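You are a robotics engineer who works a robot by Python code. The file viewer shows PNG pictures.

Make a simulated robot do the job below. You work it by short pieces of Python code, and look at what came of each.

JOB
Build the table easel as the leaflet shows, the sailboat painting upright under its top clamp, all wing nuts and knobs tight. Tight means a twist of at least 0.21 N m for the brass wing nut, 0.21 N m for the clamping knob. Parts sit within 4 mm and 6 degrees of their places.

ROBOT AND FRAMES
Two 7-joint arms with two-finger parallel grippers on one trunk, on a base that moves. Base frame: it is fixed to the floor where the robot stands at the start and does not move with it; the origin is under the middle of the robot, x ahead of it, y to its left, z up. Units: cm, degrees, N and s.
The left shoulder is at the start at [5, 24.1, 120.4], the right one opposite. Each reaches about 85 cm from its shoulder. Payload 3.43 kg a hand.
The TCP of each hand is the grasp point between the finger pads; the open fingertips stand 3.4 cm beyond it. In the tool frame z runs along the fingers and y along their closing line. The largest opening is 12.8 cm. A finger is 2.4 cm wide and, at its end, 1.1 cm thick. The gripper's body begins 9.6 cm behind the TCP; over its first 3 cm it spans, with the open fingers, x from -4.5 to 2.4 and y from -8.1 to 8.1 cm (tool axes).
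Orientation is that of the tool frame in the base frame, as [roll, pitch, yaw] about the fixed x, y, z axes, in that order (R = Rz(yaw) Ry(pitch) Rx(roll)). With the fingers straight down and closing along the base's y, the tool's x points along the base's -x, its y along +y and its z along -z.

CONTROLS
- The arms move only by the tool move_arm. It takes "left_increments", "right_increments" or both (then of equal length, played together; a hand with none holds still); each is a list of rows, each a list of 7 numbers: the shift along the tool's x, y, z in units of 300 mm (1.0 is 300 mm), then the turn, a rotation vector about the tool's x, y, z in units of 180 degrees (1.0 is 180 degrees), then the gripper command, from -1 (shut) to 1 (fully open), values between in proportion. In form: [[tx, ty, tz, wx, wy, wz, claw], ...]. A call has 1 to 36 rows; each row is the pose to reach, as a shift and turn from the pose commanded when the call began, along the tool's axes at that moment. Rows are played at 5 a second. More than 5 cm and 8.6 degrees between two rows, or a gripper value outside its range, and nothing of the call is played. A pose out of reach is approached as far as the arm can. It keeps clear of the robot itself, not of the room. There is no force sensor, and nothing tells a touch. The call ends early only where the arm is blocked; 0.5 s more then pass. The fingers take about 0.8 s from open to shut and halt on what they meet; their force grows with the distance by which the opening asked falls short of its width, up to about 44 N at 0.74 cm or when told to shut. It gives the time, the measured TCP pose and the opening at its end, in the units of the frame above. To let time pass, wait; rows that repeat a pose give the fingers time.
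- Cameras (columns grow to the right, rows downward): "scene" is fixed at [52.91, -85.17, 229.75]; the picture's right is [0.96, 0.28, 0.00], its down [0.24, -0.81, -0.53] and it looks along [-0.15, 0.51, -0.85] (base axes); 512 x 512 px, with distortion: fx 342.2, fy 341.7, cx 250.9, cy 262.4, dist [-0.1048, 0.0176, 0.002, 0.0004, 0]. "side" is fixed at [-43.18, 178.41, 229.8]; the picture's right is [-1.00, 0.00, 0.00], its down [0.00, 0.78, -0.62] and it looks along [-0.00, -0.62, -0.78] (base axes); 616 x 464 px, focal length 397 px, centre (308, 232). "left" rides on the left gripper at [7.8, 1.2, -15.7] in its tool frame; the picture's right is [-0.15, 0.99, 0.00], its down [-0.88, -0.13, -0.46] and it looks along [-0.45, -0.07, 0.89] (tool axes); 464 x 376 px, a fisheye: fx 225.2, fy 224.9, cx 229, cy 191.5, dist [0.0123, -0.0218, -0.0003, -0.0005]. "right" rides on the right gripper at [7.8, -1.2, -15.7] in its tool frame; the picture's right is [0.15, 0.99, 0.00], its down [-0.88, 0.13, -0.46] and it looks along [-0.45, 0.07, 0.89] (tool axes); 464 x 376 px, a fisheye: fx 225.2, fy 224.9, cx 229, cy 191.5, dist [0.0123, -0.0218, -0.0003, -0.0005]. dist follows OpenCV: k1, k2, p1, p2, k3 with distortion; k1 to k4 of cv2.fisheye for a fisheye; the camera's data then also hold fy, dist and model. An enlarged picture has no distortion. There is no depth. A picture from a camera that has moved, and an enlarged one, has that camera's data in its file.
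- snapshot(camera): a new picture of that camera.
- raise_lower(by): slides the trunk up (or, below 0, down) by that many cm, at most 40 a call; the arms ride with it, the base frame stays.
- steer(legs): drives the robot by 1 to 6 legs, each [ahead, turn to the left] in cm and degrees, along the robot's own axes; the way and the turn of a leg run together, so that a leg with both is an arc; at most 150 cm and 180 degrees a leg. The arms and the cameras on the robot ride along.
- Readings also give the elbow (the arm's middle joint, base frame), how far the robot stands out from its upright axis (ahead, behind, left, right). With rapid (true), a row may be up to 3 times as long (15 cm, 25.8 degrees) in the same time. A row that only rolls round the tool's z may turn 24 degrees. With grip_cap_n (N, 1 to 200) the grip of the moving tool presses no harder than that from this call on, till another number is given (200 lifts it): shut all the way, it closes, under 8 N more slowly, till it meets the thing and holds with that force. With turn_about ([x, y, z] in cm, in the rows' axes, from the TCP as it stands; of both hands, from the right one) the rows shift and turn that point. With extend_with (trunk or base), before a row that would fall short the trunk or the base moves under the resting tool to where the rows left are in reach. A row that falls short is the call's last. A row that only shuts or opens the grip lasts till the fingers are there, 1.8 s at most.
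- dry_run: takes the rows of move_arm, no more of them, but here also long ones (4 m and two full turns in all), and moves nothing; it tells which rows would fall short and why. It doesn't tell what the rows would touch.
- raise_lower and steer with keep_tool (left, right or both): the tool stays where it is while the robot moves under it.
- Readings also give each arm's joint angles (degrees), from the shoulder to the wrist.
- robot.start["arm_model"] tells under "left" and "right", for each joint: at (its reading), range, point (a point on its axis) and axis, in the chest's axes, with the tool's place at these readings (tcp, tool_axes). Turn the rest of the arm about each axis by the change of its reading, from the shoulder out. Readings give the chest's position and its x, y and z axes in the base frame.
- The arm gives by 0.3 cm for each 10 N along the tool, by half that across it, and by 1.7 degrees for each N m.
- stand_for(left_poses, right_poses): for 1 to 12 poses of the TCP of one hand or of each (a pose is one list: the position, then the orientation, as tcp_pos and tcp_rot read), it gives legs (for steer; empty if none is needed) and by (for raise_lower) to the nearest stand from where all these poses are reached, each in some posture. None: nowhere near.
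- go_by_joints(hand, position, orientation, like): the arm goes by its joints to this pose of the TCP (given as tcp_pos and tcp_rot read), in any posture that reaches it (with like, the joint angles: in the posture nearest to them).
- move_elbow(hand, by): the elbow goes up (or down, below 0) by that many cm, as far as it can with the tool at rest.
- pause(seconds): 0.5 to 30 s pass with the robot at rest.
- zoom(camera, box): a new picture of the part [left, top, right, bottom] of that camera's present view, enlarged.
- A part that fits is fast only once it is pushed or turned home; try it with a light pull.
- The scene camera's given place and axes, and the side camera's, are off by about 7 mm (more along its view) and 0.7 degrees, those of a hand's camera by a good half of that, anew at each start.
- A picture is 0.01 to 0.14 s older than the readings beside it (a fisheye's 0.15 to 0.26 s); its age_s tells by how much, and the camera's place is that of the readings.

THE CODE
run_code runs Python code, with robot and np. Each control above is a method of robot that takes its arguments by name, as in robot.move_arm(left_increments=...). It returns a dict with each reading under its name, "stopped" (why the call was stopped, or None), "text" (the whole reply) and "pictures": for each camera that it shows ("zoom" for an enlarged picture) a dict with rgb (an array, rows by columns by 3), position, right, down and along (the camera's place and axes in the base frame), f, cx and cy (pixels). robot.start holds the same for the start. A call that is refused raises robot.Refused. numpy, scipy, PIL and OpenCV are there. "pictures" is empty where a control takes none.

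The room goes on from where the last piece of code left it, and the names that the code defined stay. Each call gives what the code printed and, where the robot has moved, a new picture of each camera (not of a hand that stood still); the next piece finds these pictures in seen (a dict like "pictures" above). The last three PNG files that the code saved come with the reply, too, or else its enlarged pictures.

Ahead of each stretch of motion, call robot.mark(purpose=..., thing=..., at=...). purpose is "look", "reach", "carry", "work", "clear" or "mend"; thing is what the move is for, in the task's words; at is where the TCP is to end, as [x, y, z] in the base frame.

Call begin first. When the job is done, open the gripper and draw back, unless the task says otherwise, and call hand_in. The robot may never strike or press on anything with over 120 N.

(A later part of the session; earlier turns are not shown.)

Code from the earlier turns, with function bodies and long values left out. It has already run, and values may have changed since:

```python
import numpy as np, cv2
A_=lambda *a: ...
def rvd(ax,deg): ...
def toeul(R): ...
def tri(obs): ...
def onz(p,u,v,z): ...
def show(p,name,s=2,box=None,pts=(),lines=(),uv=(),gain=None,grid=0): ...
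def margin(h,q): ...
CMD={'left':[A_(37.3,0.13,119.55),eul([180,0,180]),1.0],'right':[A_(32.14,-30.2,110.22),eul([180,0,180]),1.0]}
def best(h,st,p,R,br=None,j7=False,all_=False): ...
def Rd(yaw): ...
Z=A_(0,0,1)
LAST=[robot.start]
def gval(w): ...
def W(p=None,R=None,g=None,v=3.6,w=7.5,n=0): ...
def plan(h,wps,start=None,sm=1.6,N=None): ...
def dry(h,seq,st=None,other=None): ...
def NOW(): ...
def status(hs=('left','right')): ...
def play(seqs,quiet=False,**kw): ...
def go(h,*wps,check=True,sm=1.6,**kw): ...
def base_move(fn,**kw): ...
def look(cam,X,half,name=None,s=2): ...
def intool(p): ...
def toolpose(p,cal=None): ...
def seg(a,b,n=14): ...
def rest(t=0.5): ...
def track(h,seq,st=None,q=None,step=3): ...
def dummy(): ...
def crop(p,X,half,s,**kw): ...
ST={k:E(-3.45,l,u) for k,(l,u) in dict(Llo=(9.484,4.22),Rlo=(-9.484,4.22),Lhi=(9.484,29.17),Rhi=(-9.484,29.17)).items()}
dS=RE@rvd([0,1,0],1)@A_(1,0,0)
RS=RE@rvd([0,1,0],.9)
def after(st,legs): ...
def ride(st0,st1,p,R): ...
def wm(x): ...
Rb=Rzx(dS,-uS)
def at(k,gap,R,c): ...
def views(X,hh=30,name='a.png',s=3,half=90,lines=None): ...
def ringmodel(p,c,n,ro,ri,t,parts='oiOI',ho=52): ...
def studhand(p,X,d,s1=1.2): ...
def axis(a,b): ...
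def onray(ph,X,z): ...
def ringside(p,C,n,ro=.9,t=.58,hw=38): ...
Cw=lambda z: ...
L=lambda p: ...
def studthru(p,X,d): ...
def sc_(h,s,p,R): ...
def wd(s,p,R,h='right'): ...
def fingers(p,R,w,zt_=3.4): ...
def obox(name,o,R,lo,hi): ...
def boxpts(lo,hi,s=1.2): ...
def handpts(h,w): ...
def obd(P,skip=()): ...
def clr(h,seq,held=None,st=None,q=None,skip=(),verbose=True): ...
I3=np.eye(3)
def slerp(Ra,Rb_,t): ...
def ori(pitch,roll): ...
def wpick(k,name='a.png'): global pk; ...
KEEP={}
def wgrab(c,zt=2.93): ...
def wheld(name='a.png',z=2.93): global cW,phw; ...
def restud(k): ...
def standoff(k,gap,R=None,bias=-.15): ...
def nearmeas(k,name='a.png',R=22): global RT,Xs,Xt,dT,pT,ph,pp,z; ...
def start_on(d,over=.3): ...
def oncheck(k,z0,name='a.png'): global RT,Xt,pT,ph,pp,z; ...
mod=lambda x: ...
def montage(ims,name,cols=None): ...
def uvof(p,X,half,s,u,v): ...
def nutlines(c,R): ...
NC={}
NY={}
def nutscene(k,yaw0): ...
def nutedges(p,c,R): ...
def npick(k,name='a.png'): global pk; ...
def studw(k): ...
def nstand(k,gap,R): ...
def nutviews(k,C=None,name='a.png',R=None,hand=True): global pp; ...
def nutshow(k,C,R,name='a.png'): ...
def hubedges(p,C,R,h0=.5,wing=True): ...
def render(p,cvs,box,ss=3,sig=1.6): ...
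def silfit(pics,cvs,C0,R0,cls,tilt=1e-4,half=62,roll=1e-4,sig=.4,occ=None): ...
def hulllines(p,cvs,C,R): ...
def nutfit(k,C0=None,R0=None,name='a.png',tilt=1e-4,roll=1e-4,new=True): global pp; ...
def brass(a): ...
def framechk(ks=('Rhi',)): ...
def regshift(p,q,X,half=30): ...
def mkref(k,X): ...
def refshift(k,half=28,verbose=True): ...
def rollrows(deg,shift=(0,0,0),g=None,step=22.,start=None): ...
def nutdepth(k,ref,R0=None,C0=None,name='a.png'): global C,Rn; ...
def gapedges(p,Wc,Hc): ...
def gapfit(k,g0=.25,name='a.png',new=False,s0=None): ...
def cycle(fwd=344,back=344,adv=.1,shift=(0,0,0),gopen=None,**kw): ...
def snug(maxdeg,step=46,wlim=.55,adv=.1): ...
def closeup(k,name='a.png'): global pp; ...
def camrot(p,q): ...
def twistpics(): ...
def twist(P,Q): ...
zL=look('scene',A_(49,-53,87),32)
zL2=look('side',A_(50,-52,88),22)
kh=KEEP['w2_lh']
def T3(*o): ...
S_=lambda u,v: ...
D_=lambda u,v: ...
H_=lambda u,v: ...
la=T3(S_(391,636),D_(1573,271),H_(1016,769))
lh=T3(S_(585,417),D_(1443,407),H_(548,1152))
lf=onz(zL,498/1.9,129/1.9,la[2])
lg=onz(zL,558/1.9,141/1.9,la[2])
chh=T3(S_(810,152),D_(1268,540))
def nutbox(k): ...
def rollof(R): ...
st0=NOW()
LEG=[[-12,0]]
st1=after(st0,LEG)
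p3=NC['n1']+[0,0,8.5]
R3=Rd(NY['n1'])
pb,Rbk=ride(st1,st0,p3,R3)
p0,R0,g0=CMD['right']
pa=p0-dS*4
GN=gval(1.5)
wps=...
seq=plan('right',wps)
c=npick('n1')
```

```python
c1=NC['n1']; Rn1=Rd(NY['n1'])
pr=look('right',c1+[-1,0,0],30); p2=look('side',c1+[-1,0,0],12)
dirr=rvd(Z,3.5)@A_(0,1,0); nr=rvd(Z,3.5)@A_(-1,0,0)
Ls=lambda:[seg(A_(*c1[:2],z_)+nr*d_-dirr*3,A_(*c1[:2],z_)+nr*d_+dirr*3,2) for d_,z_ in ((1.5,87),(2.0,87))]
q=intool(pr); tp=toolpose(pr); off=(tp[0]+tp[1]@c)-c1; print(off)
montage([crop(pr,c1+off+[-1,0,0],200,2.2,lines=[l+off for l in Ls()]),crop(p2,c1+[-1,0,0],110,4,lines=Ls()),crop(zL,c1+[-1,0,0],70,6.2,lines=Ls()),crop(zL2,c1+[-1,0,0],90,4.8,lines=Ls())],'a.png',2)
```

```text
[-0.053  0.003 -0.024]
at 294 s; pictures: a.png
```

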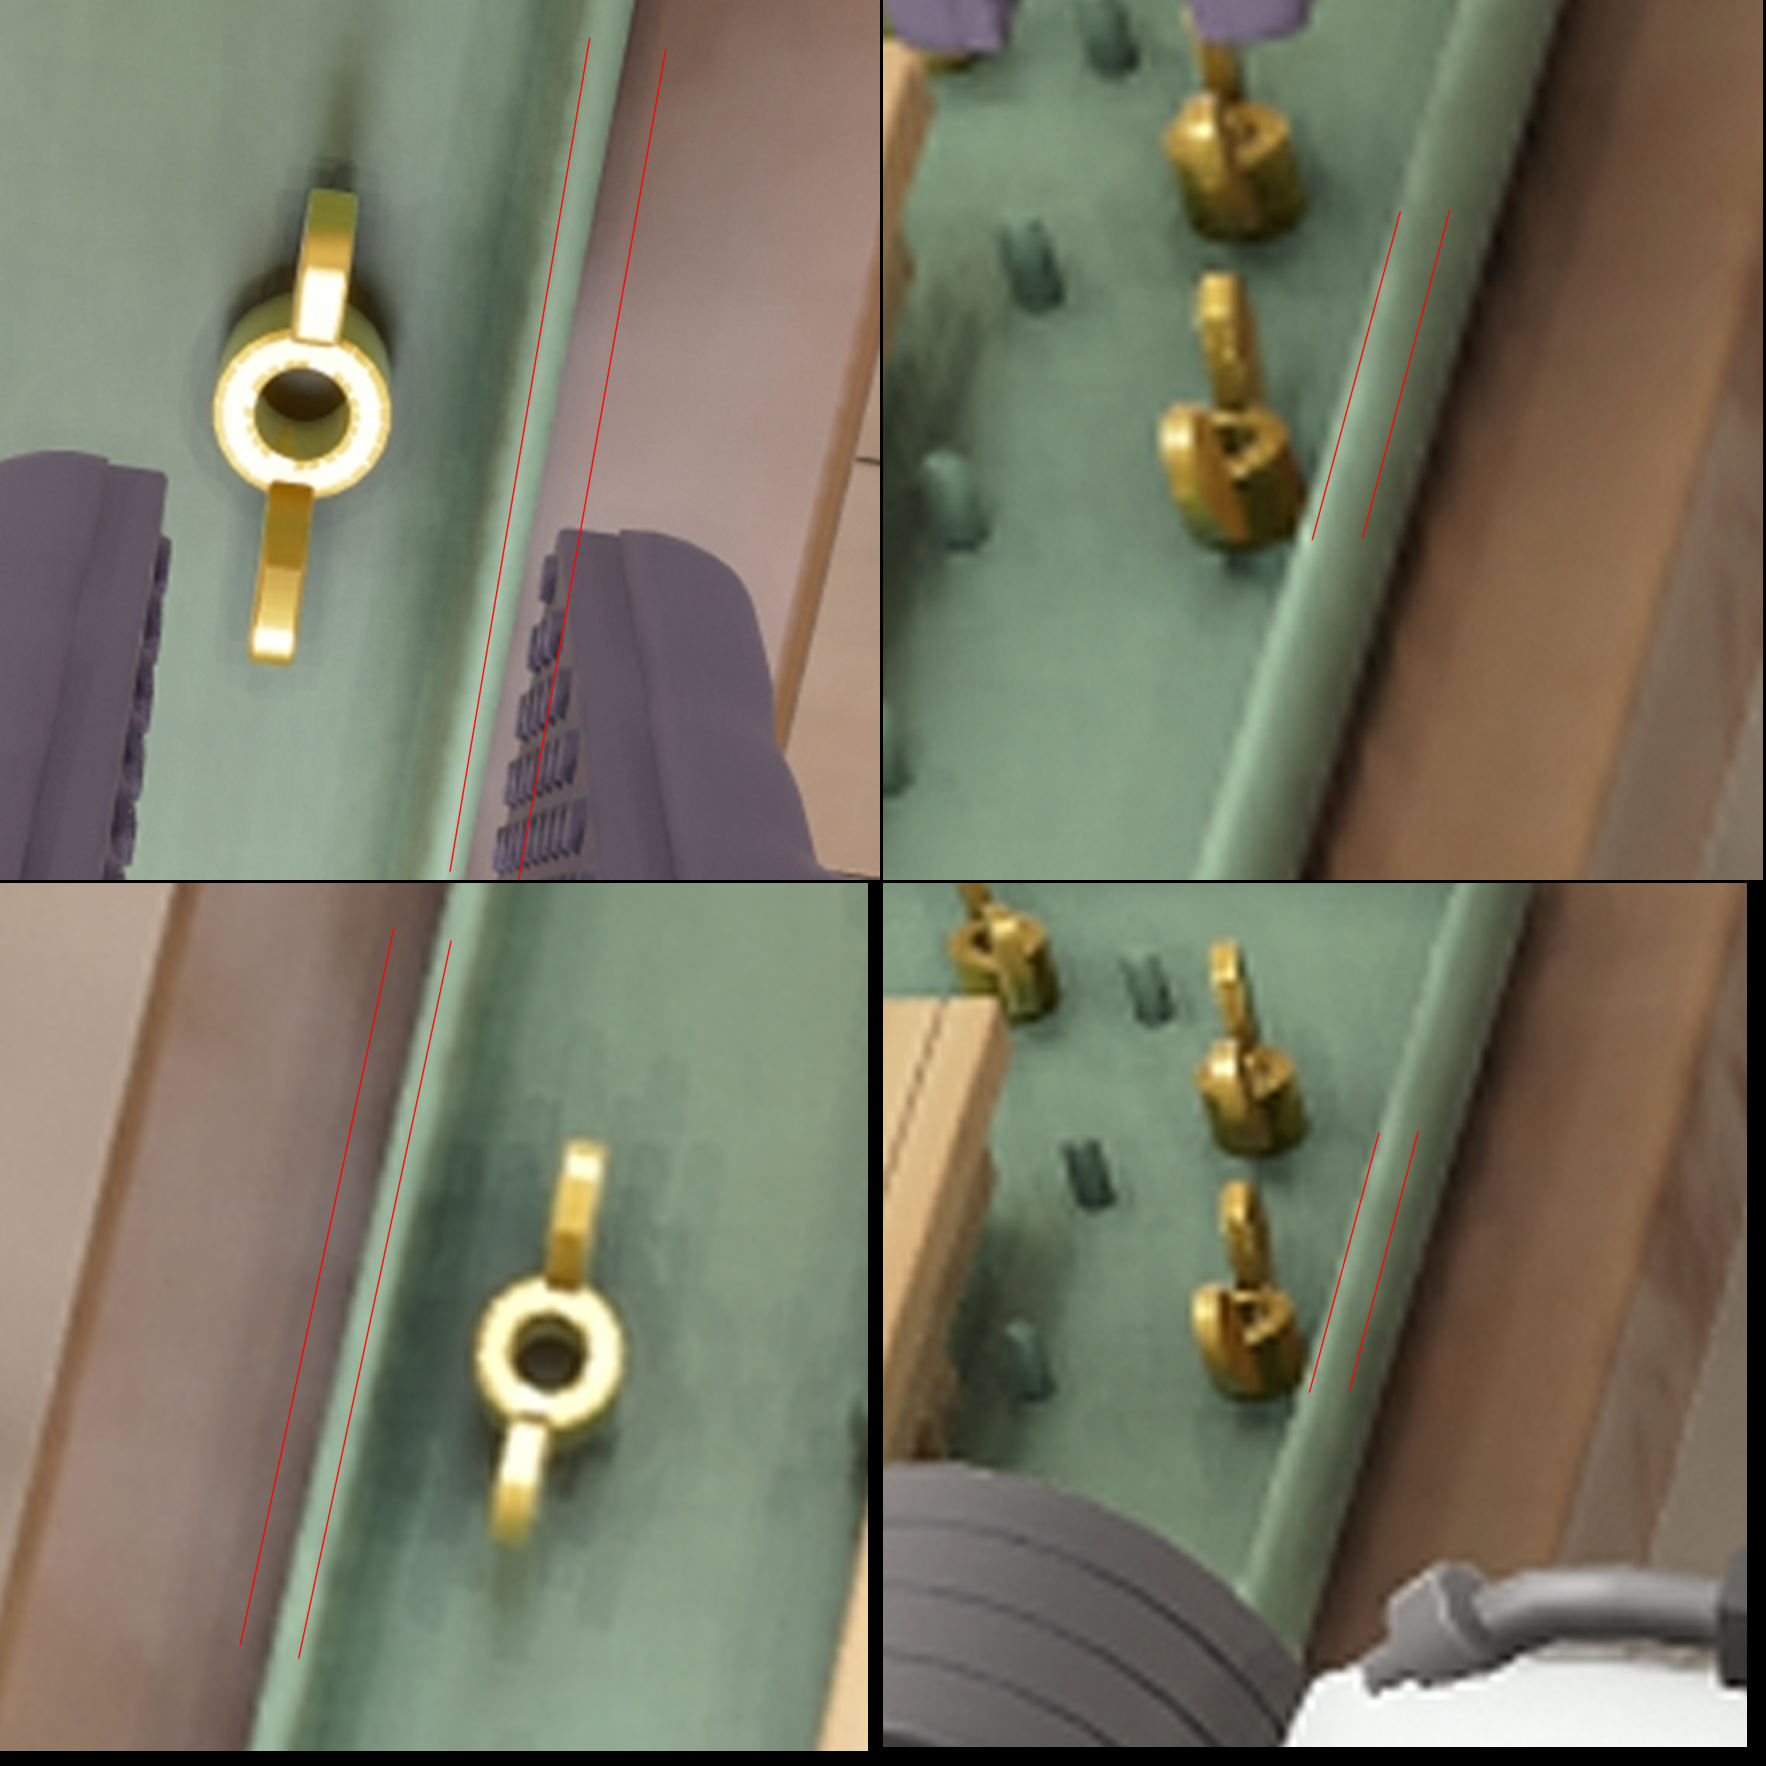

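```python
pT,RT=CMD['right'][:2]
go('right',W(pT+RT@A_(c[0],c[1],2.2),v=1.8),W(pT+RT@A_(c[0],c[1],c[2]-4.1),v=1),sm=1); rest()
c=npick('n1')
```

```text
right t 296.1 pos [ 44.66 -54.44  90.37] err(tool) [-0.159 -0.16   0.014] [-0.  -0.   0.2] w 2.1 q [ 113   97 -124  122   82  -82  -34] chest z 120.25
expected [-0.115 -0.045  4.097] seen [0.061 0.111 4.098] world [ 44.529 -54.399  86.22 ] [ 44.621 -54.414  86.28 ]
at 297 s; pictures: scene, right, side, a.png
```

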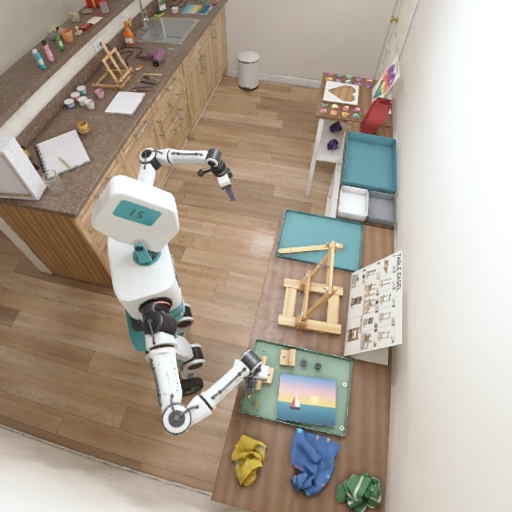

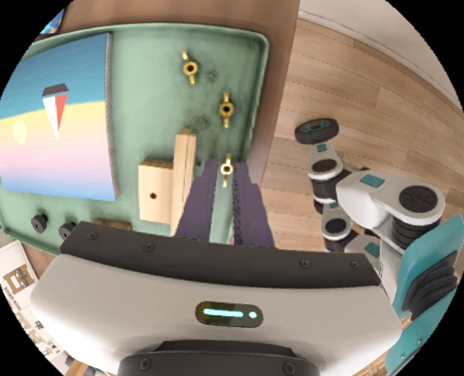

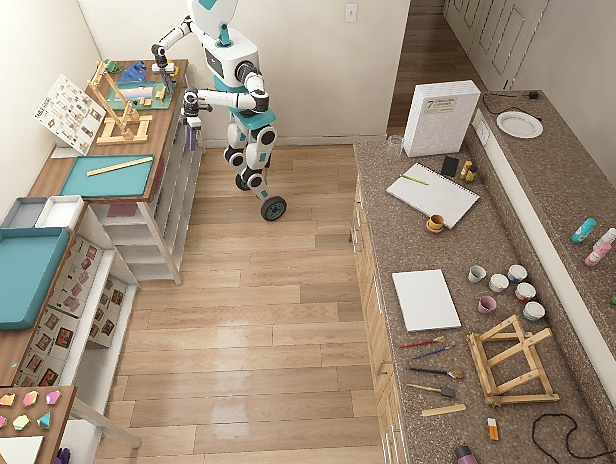

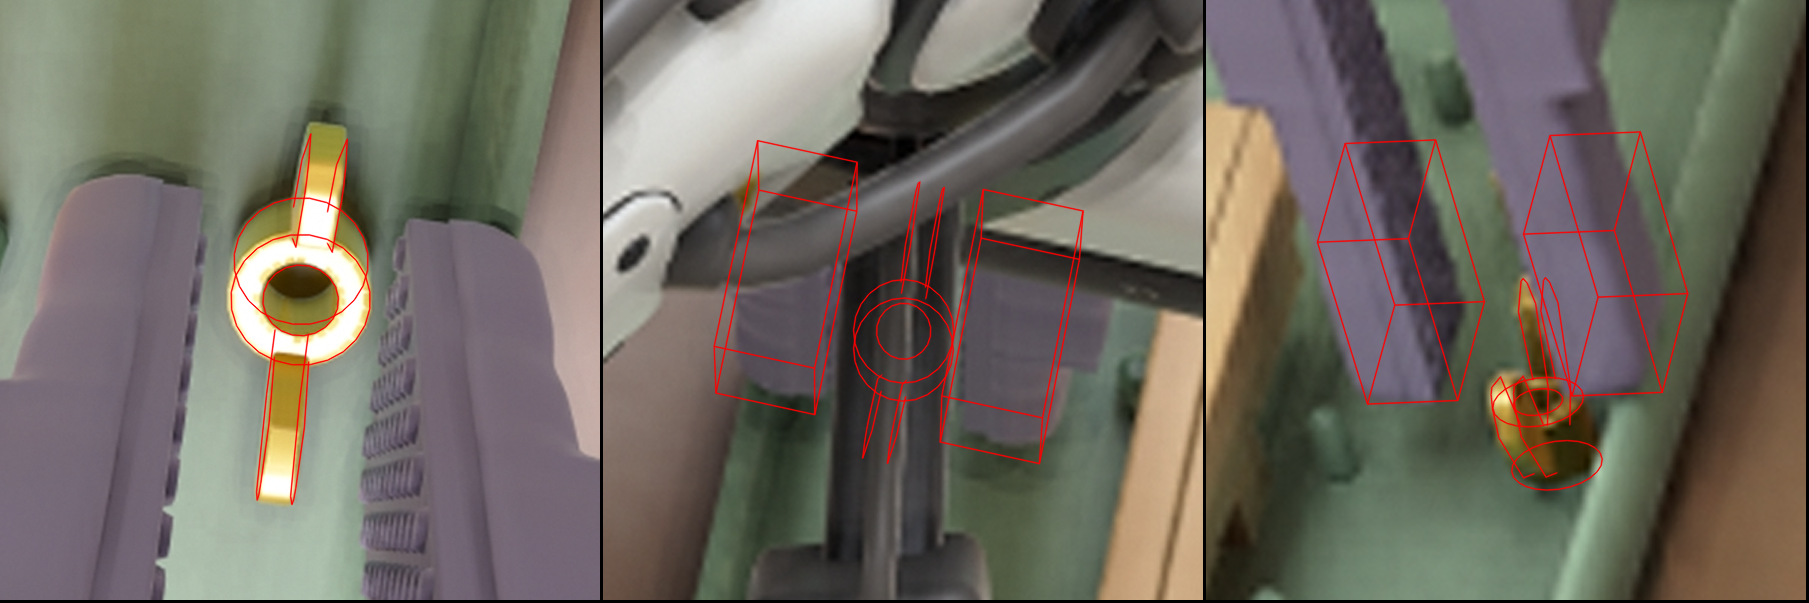

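```python
print(LAST[0]['right_gripper_width'])
pT,RT=CMD['right'][:2]; pq=pT+RT@A_(.05,.07,0); g5=gval(.55)
play({'right':[(pq,RT,GN),(pq,RT,g5)]}); rest(); print(LAST[0]['right_gripper_width'])
closeup_=lambda X,name='a.png': montage([crop(intool(look('right',X,24)),A_(0,0,3.5),200,1.6),crop(look('side',X,12),X,90,3.6)],name)
closeup_(NC['n1']+[0,0,.5])
```

```text
1.52
right t 297.5 pos [ 44.55 -54.56  90.45] err(tool) [-0.096 -0.112 -0.065] [-0.  -0.   0.2] w 0.86 q [ 113   98 -124  122   82  -83  -34] chest z 120.25
0.86
at 298 s; pictures: scene, right, side, a.png
```

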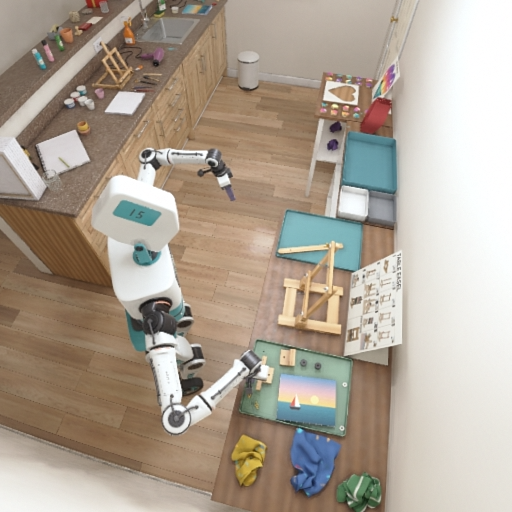

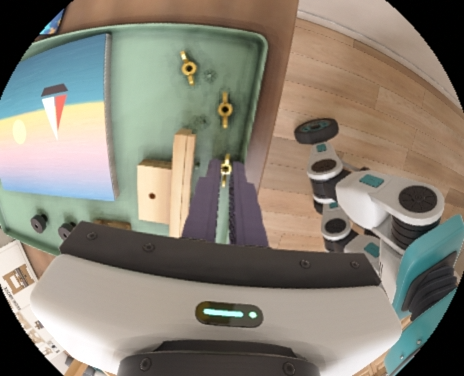

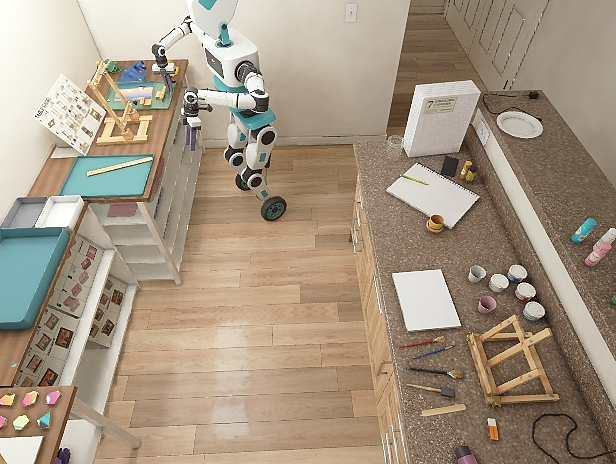

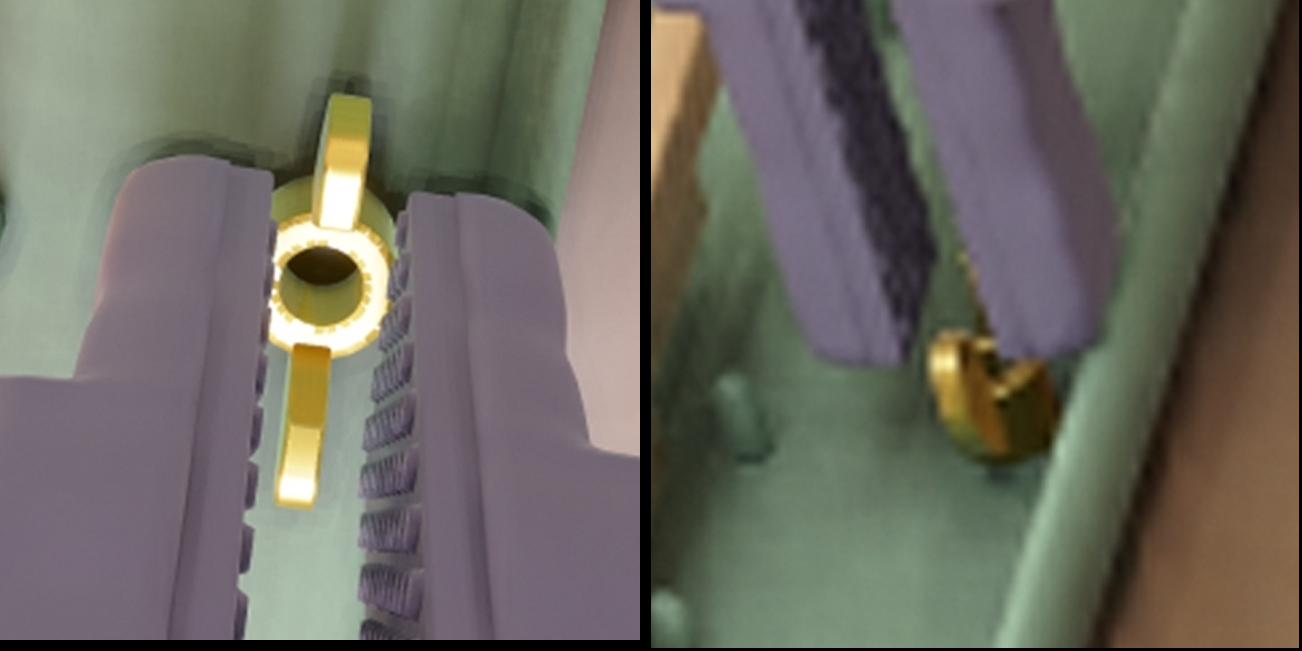

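```python
pT,RT=CMD['right'][:2]; g5=gval(.42)
play({'right':[(pT,RT,g5)]}); w_=LAST[0]['right_gripper_width']
if w_<.75:
    pq=pT+RT@A_(0,-.02,.52)
    play({'right':[(pT+(pq-pT)*.5,RT,g5),(pq,RT,g5),(pq,RT,g5),(pq,RT,-1.)]},grip_cap_n=18); rest()
closeup_(NC['n1']+[0,0,.5])
```

```text
right t 299.2 pos [ 44.54 -54.56  90.45] err(tool) [-0.097 -0.102 -0.065] [-0.  -0.   0.2] w 0.39 q [ 113   98 -124  122   82  -83  -34] chest z 120.25
right t 300.8 pos [ 44.48 -54.52  89.9 ] err(tool) [-0.141 -0.026 -0.035] [-0.1  0.1  0.2] w 0.26 q [ 112   98 -124  122   81  -82  -34] chest z 120.25
at 301 s; pictures: scene, right, side, a.png
```

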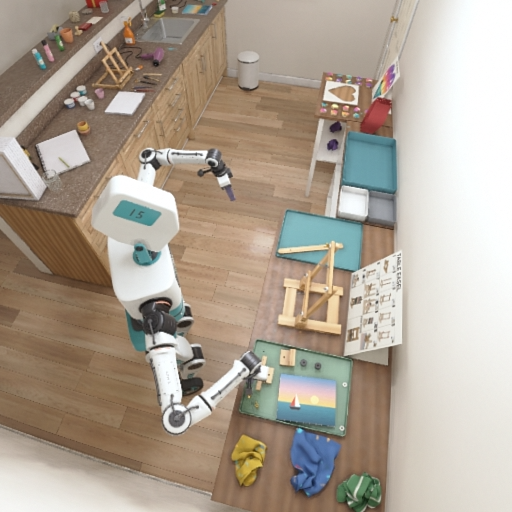

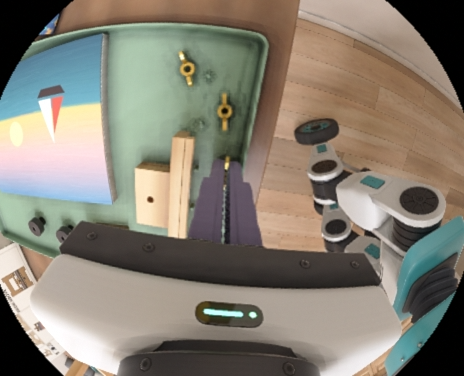

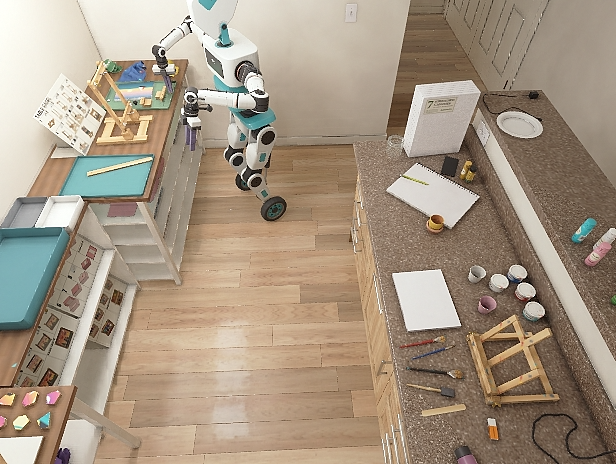

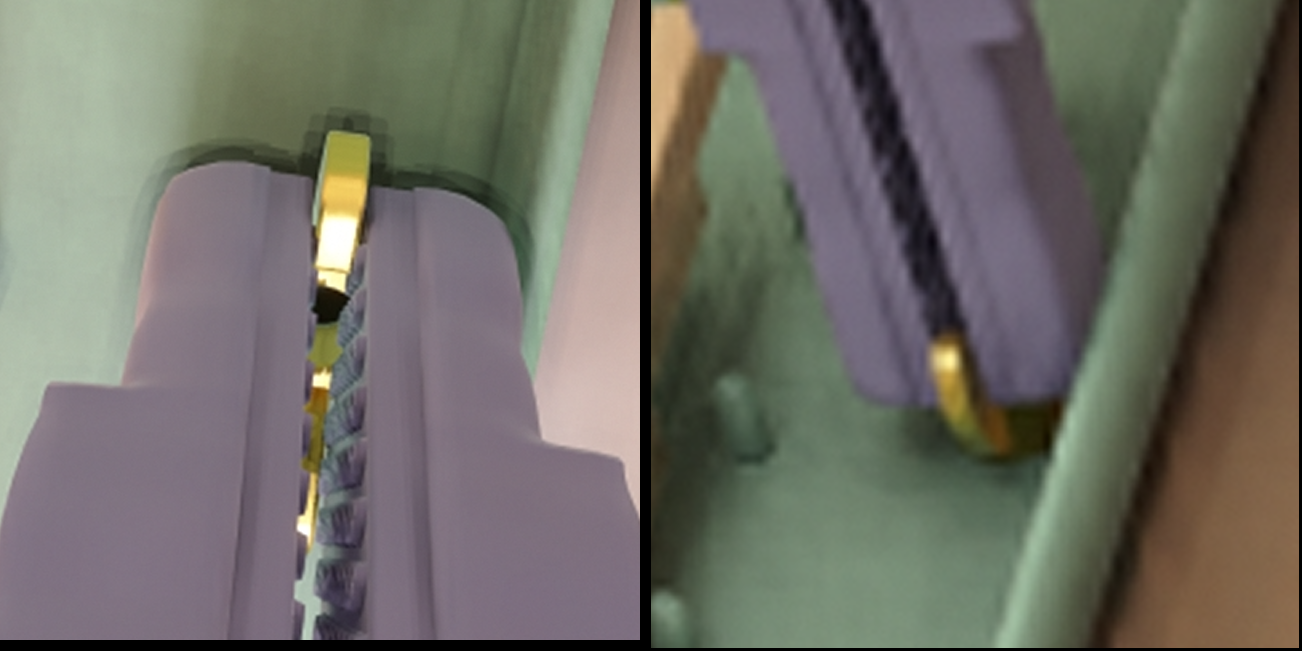

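```python
cN=A_(-.1,0,3.6)
for k in ('Rlo','Llo','Rhi'): studw(k)
p0,R0,_=CMD['right']; NUTP=np.vstack(nutlines(cN,I3))
def carry_lo(k,r1,mids):
    R1=ori(1,r1); p1=nstand(k,.5,R1); r0=-(toeul(R0)[2]+180-5) if False else None
    return R1,p1,[W(p0+[0,0,4.5],v=2.5)]+[W(p,ori(a,b),w=8.3) for p,a,b in mids]+[W(p1-dS*3.5,ori(1,r1+12),w=8.3),W(p1,R1,v=1.2)]
R1,p1,wps=carry_lo('Rlo',-295,[([45.5,-47,97.5],.15,-130),([47,-37,99.5],.5,-185),([48.5,-29,99.8],.85,-240)])
seq=plan('right',wps); print(dry('right',seq)); tr,o=clr('right',seq,held=NUTP); dummy()
```

```text
Rlo moved [ 0.03  -0.001 -0.025]
Llo moved [ 0.015 -0.061 -0.014]
Rhi moved [-0.031  0.054 -0.004]
every row is in reach
0 [ 44.5 -54.7  90.7] [ 113   98 -123  122   82  -83  -34] m 21 e0.0 fing 1.0 ledge; held 0.8 table;
1 [ 44.5 -54.6  92.7] [ 115   99 -120  123   84  -87  -34] m 21 e0.0 fing 1.2 ledge; held 2.5 ledge;
2 [ 44.6 -54.   94.4] [ 116   98 -118  124   85  -90  -36] m 20 e0.0 fing 2.4 ledge; held 2.5 ledge;
3 [ 44.7 -52.7  95.2] [ 116   96 -118  126   84  -89  -40] m 18 e0.0 fing 3.1 ledge; held 2.7 ledge;
4 [ 44.9 -51.2  95.8] [ 117   94 -118  127   83  -89  -44] m 16 e0.0 fing 3.7 ledge; held 2.9 ledge;
5 [ 45.1 -49.8  96.4] [ 117   91 -118  128   82  -88  -48] m 15 e0.0 fing 4.4 ledge; held 3.3 ledge;
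6 [ 45.3 -48.3  97. ] [ 117   89 -117  130   81  -87  -53] m 14 e0.0 fing 5.0 ledge; held 3.8 ledge;
7 [ 45.5 -46.9  97.5] [ 117   87 -117  131   79  -86  -57] m 13 e0.0 fing 5.4 ledge; held 4.3 ledge;
8 [ 45.7 -45.5  97.8] [ 117   83 -118  132   76  -86  -59] m 11 e0.0 fing 5.6 ledge; held 4.5 ledge;
9 [ 45.9 -44.2  98.1] [ 117   80 -118  134   73  -86  -61] m 10 e0.0 fing 5.7 ledge; held 4.8 ledge;
10 [ 46.1 -42.8  98.3] [ 116   76 -119  135   69  -86  -63] m 8 e0.0 fing 5.9 ledge; held 5.1 ledge;
11 [ 46.3 -41.5  98.6] [ 116   73 -119  136   65  -86  -66] m 7 e0.0 held 5.7 ledge;
12 [ 46.5 -40.1  98.9] [ 115   69 -120  138   61  -86  -68] m 6 e0.0 
13 [ 46.7 -38.8  99.1] [ 115   66 -121  138   57  -86  -71] m 5 e0.0 
14 [ 46.9 -37.5  99.4] [ 114   64 -122  139   53  -86  -74] m 4 e0.0 
15 [ 47.1 -36.3  99.5] [ 114   59 -123  139   50  -88  -77] m 5 e0.0 
16 [ 47.3 -35.2  99.6] [ 113   54 -125  138   48  -91  -79] m 5 e0.0 
17 [ 47.5 -34.1  99.6] [ 113   49 -126  137   45  -93  -82] m 6 e0.0 
18 [ 47.7 -33.1  99.6] [ 112   44 -128  136   43  -95  -85] m 7 e0.0 
19 [ 47.9 -32.   99.7] [ 112   40 -130  135   40  -97  -88] m 8 e0.0 
20 [ 48.1 -30.9  99.7] [ 111   35 -133  134   38  -99  -91] m 10 e0.0 
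21 [ 48.3 -29.8  99.8] [ 111   31 -135  133   35 -100  -95] m 11 e0.0 
22 [ 48.5 -28.9  99.7] [ 111   28 -137  131   34 -101  -99] m 9 e0.0 held 5.9 stRlo;
23 [ 48.7 -28.2  99.6] [ 111   24 -139  130   34 -101 -104] m 7 e0.0 held 5.4 stRlo;
24 [ 48.9 -27.6  99.5] [ 111   20 -141  128   35 -102 -109] m 6 e0.0 fing 5.9 stRlo; held 4.9 stRlo;
25 [ 49.  -26.9  99.3] [ 111   16 -143  126   36 -102 -114] m 4 e0.0 fing 5.6 stRlo; held 4.6 stRlo;
26 [ 49.2 -26.3  99.2] [ 111   13 -145  124   36 -102 -119] m 1 e0.0 fing 5.4 stRlo; held 4.3 stRlo;
27 [ 49.5 -25.7  99. ] [ 110   11 -146  122   35 -103 -125] m 1 e0.1 fing 5.0 stRlo; held 3.9 stRlo;
28 [ 50.3 -25.4  98.8] [ 109   12 -146  121   33 -103 -132] m 1 e0.2 fing 4.2 stRlo; held 3.1 stRlo;
29 [ 51.4 -25.3  98.5] [ 108   14 -146  119   31 -102 -138] m 1 e0.1 fing 3.1 stRlo; held 1.9 stRlo;
30 [ 52.4 -25.2  98.3] [ 107   15 -146  118   30 -100 -143] m 1 e0.1 fing 2.1 stRlo; held 0.9 stRlo;
31 [ 52.8 -25.2  98.2] [ 107   15 -146  117   29 -100 -145] m 1 e0.0 fing 1.7 stRlo; held 0.5 stRlo;
at 301 s; pictures: scene, side, a.png
```

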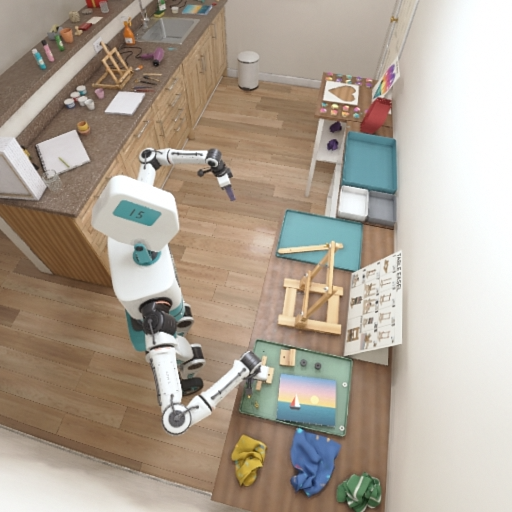

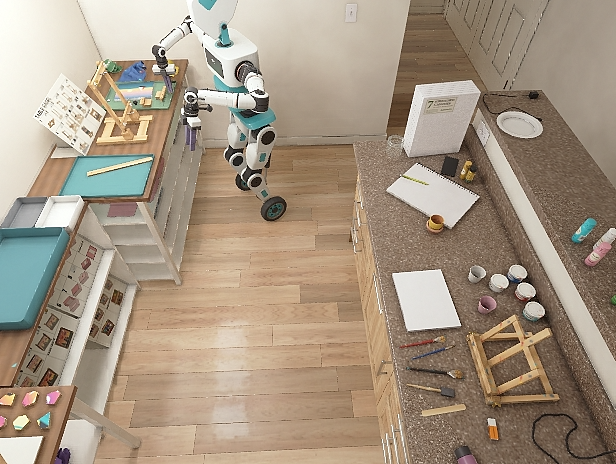

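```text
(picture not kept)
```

```python
def strokes(k,st,tip=4.0,sws=range(20,150,15)):
    p=ST[k]-dS*tip; q,sw,B,sc,El=best('right',st,p,Rb,br=[0],all_=True)
    for s in sws:
        i=np.where((B==0)&(np.abs(sw-s)<=5))[0][0]; q0=q[i].copy(); r0=-165-q0[6]; q0[6]=-165; R=Rb@rvd(Z,r0)
        if margin('right',q0).min()<0: continue
        sq=[(p,R@rvd(Z,a),0) for a in np.arange(1,16)*344/15]; tr=track('right',sq,st=st,q=q0)
        print(k,'sw',sw[i],'elbow z %.0f'%(El[i][2]+st[3]),np.round(q0).astype(int),'->',np.round(tr[-1][:7]).astype(int),'min m',int(min(margin('right',t[:7])[:6].min() for t in list(tr)+[q0])),'clear',round(float(sc[i]),1))
st=NOW()
for k in ('Rlo','Llo','Rhi'): strokes(k,st)
print(LAST[0]['right_elbow'] if 'right_elbow' in LAST[0] else [k for k in LAST[0]])
```

```text
Rlo sw 20.0 elbow z 91 [  12   13  -31  116  -48  -77 -165] -> [  1 -22  -6 116 -59 -46 153] min m 1 clear -12.3
Rlo sw 30.0 elbow z 93 [  17   20  -38  116  -43  -83 -165] -> [  1 -22  -6 116 -59 -46 147] min m 1 clear -7.5
Rlo sw 50.0 elbow z 97 [  30   32  -55  116  -33  -94 -165] -> [  1 -22  -6 116 -59 -46 134] min m 1 clear 7.1
Rlo sw 60.0 elbow z 100 [  39   36  -65  116  -27  -99 -165] -> [  1 -22  -6 116 -59 -46 126] min m 1 clear 16.5
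Rlo sw 80.0 elbow z 108 [  60   40  -89  116  -14 -105 -165] -> [  3 -10 -14 116 -56 -57 119] min m 10 clear 10.4
Rlo sw 90.0 elbow z 111 [  70   39 -101  116   -6 -106 -165] -> [  6   1 -21 116 -53 -67 118] min m 8 clear 8.9
Rlo sw 110.0 elbow z 119 [  89   33 -124  116    9 -106 -165] -> [ 16  19 -36 116 -45 -82 114] min m 8 clear 9.3
Rlo sw 120.0 elbow z 122 [  97   27 -133  116   16 -104 -165] -> [ 21  25 -43 116 -40 -88 111] min m 8 clear 11.1
Llo sw 20.0 elbow z 96 [  36   -8  -44   76  -54  -81 -165] -> [ 26 -22 -24  76 -73 -66 171] min m 1 clear 1.2
Llo sw 30.0 elbow z 97 [  40   -4  -52   76  -46  -86 -165] -> [ 26 -22 -24  76 -73 -66 167] min m 1 clear 6.6
Llo sw 50.0 elbow z 101 [  51    2  -67   76  -31  -94 -165] -> [ 26 -22 -24  76 -73 -66 157] min m 1 clear 12.7
Llo sw 60.0 elbow z 103 [  56    4  -76   76  -22  -97 -165] -> [ 26 -22 -24  76 -73 -66 152] min m 1 clear 15.0
Llo sw 80.0 elbow z 109 [  68    5  -92   76   -5 -100 -165] -> [ 28 -17 -30  76 -67 -71 141] min m 5 clear 15.1
Llo sw 90.0 elbow z 112 [  74    5 -101   76    4 -100 -165] -> [ 30 -14 -34  76 -63 -74 136] min m 8 clear 15.0
Llo sw 110.0 elbow z 117 [  86    1 -117   76   21  -97 -165] -> [ 36  -8 -44  76 -54 -82 129] min m 14 clear 15.1
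Llo sw 120.0 elbow z 120 [  91   -3 -125   76   30  -95 -165] -> [ 39  -5 -50  76 -48 -85 126] min m 14 clear 12.7
Llo sw 140.0 elbow z 124 [ 100  -11 -140   76   45  -87 -165] -> [ 49   2 -66  76 -33 -93 126] min m 6 clear 5.7
Rhi sw 20.0 elbow z 102 [  49    7  -20  115  -29  -98 -165] -> [ 44 -22   0 115 -48 -79 155] min m 1 clear 17.0
Rhi sw 30.0 elbow z 103 [  53   15  -26  115  -23 -102 -165] -> [ 44 -22   0 115 -48 -79 147] min m 1 clear 13.2
Rhi sw 50.0 elbow z 109 [  62   29  -41  115   -8 -106 -165] -> [ 44 -22   0 115 -48 -79 131] min m 1 clear 8.6
Rhi sw 60.0 elbow z 112 [  69   34  -50  115    0 -107 -165] -> [ 44 -22   0 115 -48 -79 122] min m 1 clear 8.0
Rhi sw 80.0 elbow z 120 [  88   42  -73  115   15 -105 -165] -> [ 44 -22   0 115 -48 -79 104] min m 1 clear 10.2
Rhi sw 90.0 elbow z 124 [  99   44  -86  115   22 -102 -165] -> [ 44 -15  -5 115 -44 -84 101] min m 8 clear 12.9
Rhi sw 110.0 elbow z 132 [ 121   41 -113  115   35  -94 -165] -> [  53   15  -26  115  -23 -102  112] min m 8 clear 21.1
Rhi sw 120.0 elbow z 136 [ 131   37 -124  115   40  -89 -165] -> [  60   26  -38  115  -11 -106  119] min m 8 clear 22.8
Rhi sw 140.0 elbow z 143 [ 145   25 -143  115   49  -77 -165] -> [  78   39  -61  115    7 -106  128] min m 4 clear 4.2
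[28.32, -78.89, 118.42]
at 301 s; pictures: none, as the robot has not moved
```

```python
R1,p1,wps=carry_lo('Rlo',-230,[([46,-47,97.5],.12,-115),([48,-37,99.5],.48,-155),([49,-29,99.6],.85,-195)])
seq=plan('right',wps); t=dry('right',seq); print(t); tr,o=clr('right',seq,held=NUTP,verbose=False); print(np.round(tr[-1]),[int(margin('right',t_[:7]).min()) for t_ in tr],min(r['cam'][0] for r in o),min(r['body'][0] for r in o))
mkref('Rlow',ST['Rlo']+RS@A_(2.5,-1.5,.5)); mkref('Rtop',ST['Rhi']+RS@A_(3.2,0,2.6)); mkref('Ltop',ST['Lhi']+RS@A_(3.2,0,2.6))
if 'every row' in t:
    robot.mark(purpose='carry',thing='brass wing nut',at=[float(v) for v in p1])
    play({'right':seq}); rest(); C,Rn,d,D=nutfit('Rlo')
```

```text
every row is in reach
[ 107.   15. -146.  117.   29. -100.  -80.    0.] [21, 21, 20, 18, 17, 16, 14, 12, 10, 9, 8, 7, 7, 7, 8, 9, 11, 12, 11, 8, 6, 4, 2, 1, 1] 16.037506732415608 6.327378620387677
right t 306.8 pos [ 52.79 -25.29  98.18] err(tool) [-0.189 -0.05  -0.015] [-0.01  0.13  0.19] w 0.26 q [ 106   18 -144  117   27 -101  -82] chest z 120.28
x [ 0.182 -0.004 -0.039] [-0.  0. -0.] stud - bore mouth: tool [-0.09   0.036  0.56 ] (n,l,u) [ 0.56  -0.092 -0.032]
at 307 s; pictures: scene, right, side, a.png
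```

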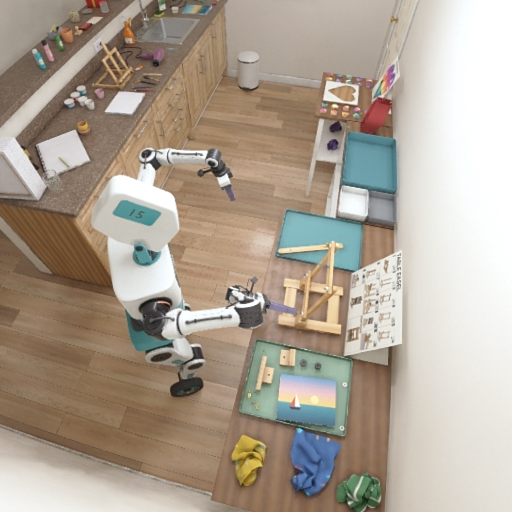

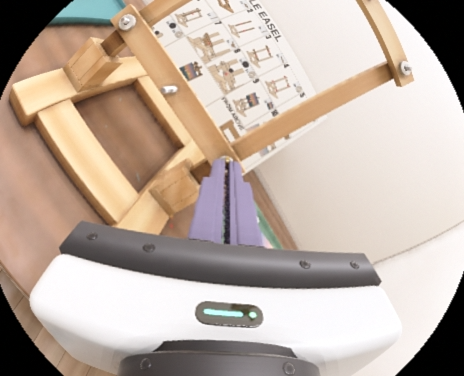

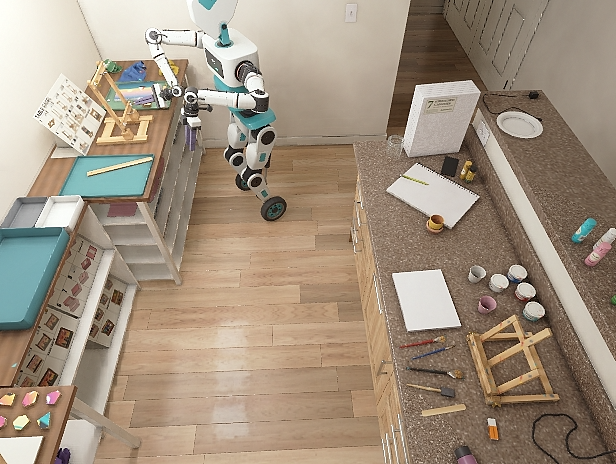

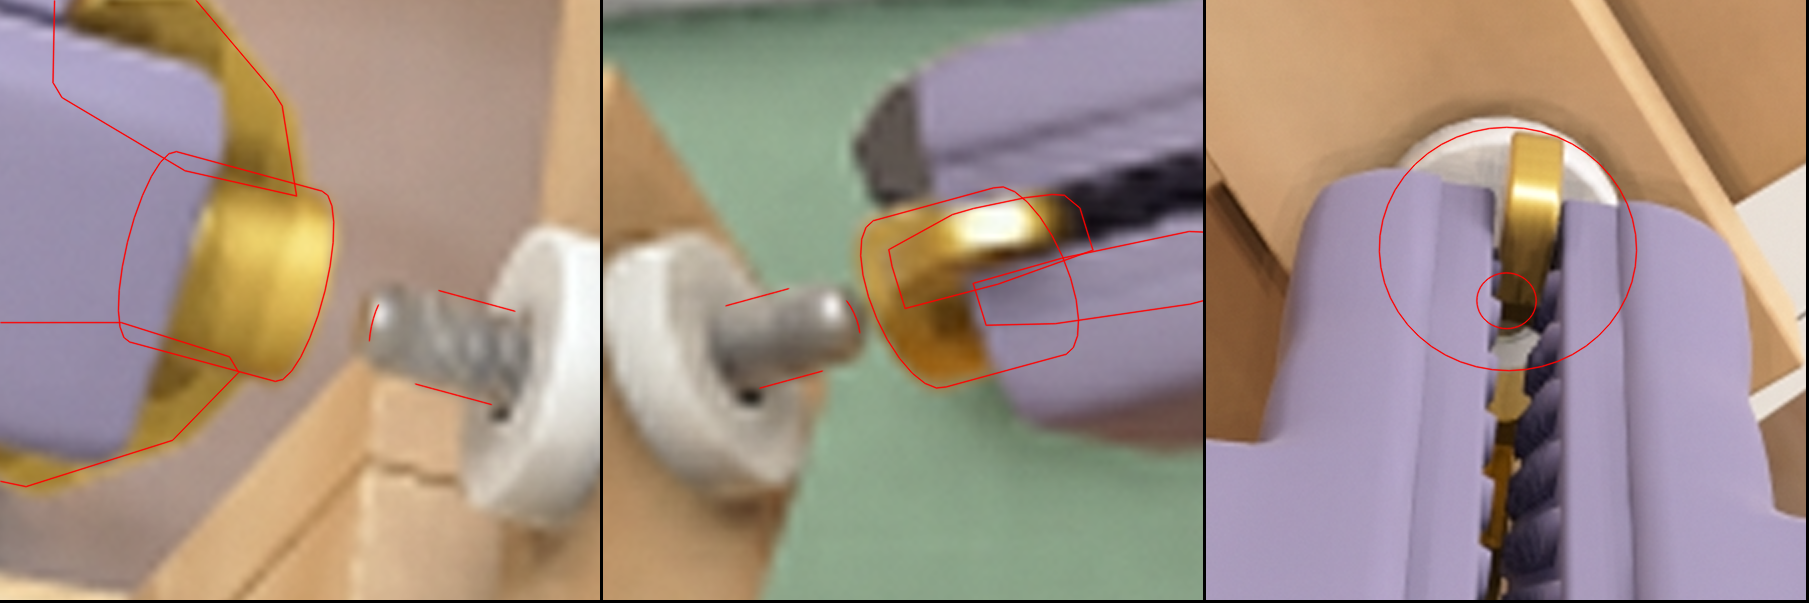

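```python
def nut_on(k,d,over=.3,what='brass wing nut'):
    pT,RT=CMD['right'][:2]
    robot.mark(purpose='work',thing=what,at=[float(v) for v in pT+RT@A_(d[0],d[1],d[2]+1.05)])
    go('right',W(pT+RT@A_(d[0],d[1],max(d[2]-.28,0)),n=1.5),W(pT+RT@A_(d[0],d[1],d[2]+over),v=.22),sm=1); rest()
nut_on('Rlo',d-[0,0,.03]); C,Rn,d,D=nutfit('Rlo'); refshift('Rlow'); refshift('Rtop')
```

```text
right t 309.2 pos [ 53.8  -25.26  98.01] err(tool) [-0.105 -0.     0.176] [-0.04 -0.04  0.14] w 0.26 q [ 100   25 -136  116   20 -103  -91] chest z 119.94
x [ 0.146 -0.054  0.058] [-0.  0. -0.] stud - bore mouth: tool [-0.01   0.017 -0.476] (n,l,u) [-0.476 -0.019  0.007]
Rlow shift (n,l,u) [-0.045  0.018  0.012] [0.99, 0.96] 0.1
Rtop shift (n,l,u) [-0.029  0.041  0.011] [0.99, 1.0] 0.1
at 310 s; pictures: scene, right, side, a.png
```

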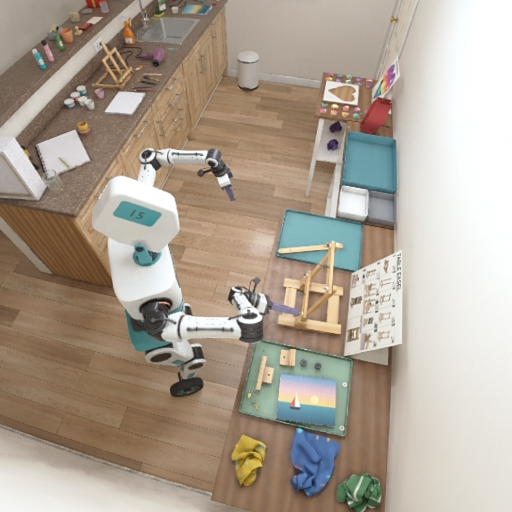

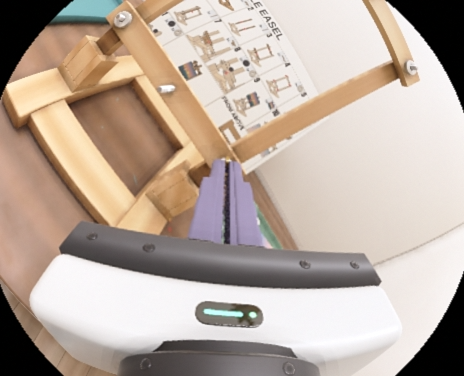

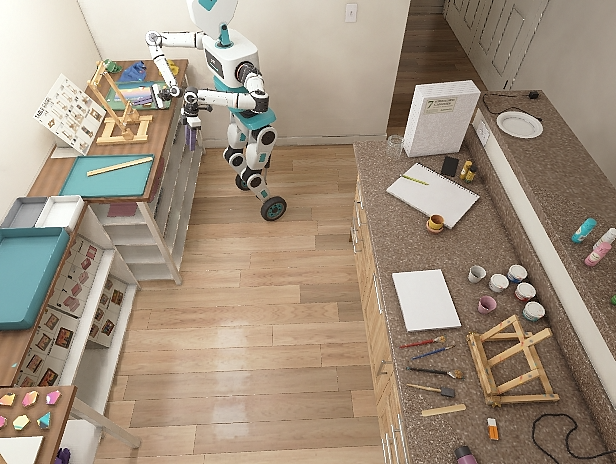

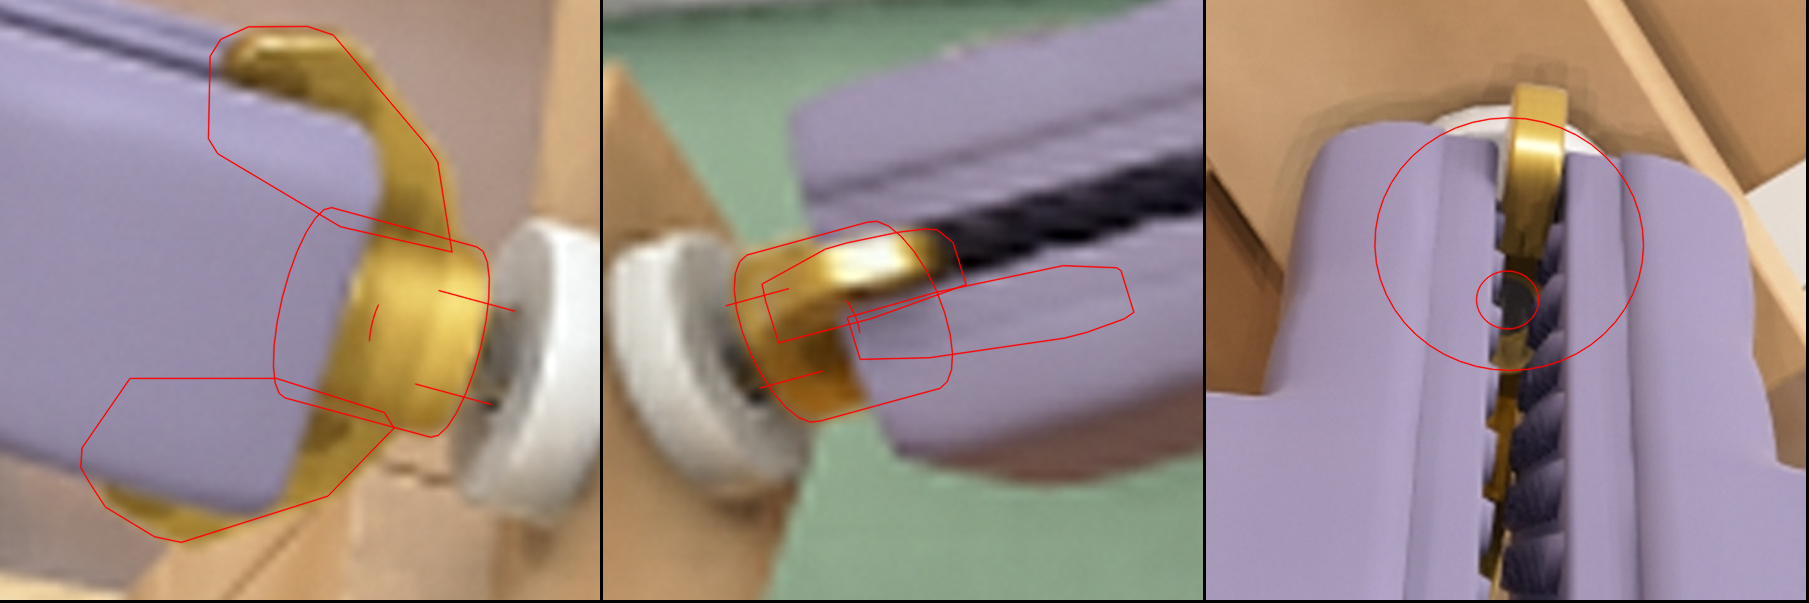

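```python
def firststroke(deg,push,e):
    p,R,g=CMD['right']; n=int(np.ceil(deg/22)); e=A_(e[0],e[1],0); c=p+R@e; out=[]
    for i in range(1,n+1):
        a=deg*i/n; Ri=R@rvd(Z,a); out.append((c-Ri@e+dS*(push*min(1,i/3)+.1*a/360),Ri,g))
    return out
try: play({'right':firststroke(262,.2,cN)})
except robot.Refused as e: print('refused',e)
rest(); s=refshift('Rlow'); refshift('Rtop'); x=gapfit('Rlo',.28,new=True,s0=s,name='b.png'); C,Rn,d,D=nutfit('Rlo')
```

```text
right t 312.5 pos [ 53.81 -25.14  97.88] err(tool) [ 0.067  0.031 -0.048] [-0.05 -0.3   0.15] w 0.26 q [ 40  36 -66 115 -27 -99 117] chest z 120.26
Rlow shift (n,l,u) [-0.028  0.003 -0.009] [0.99, 0.97] 0.0
Rtop shift (n,l,u) [-0.004 -0.067 -0.007] [0.97, 0.98] 0.1
washer [-0.123 -0.002 -0.039] gap 0.210
x [ 0.024  0.086 -0.022] [ 0. -0.  0.] stud - bore mouth: tool [-0.034 -0.008 -0.562] (n,l,u) [-0.562 -0.024  0.026]
at 313 s; pictures: scene, right, side, b.png, a.png
```

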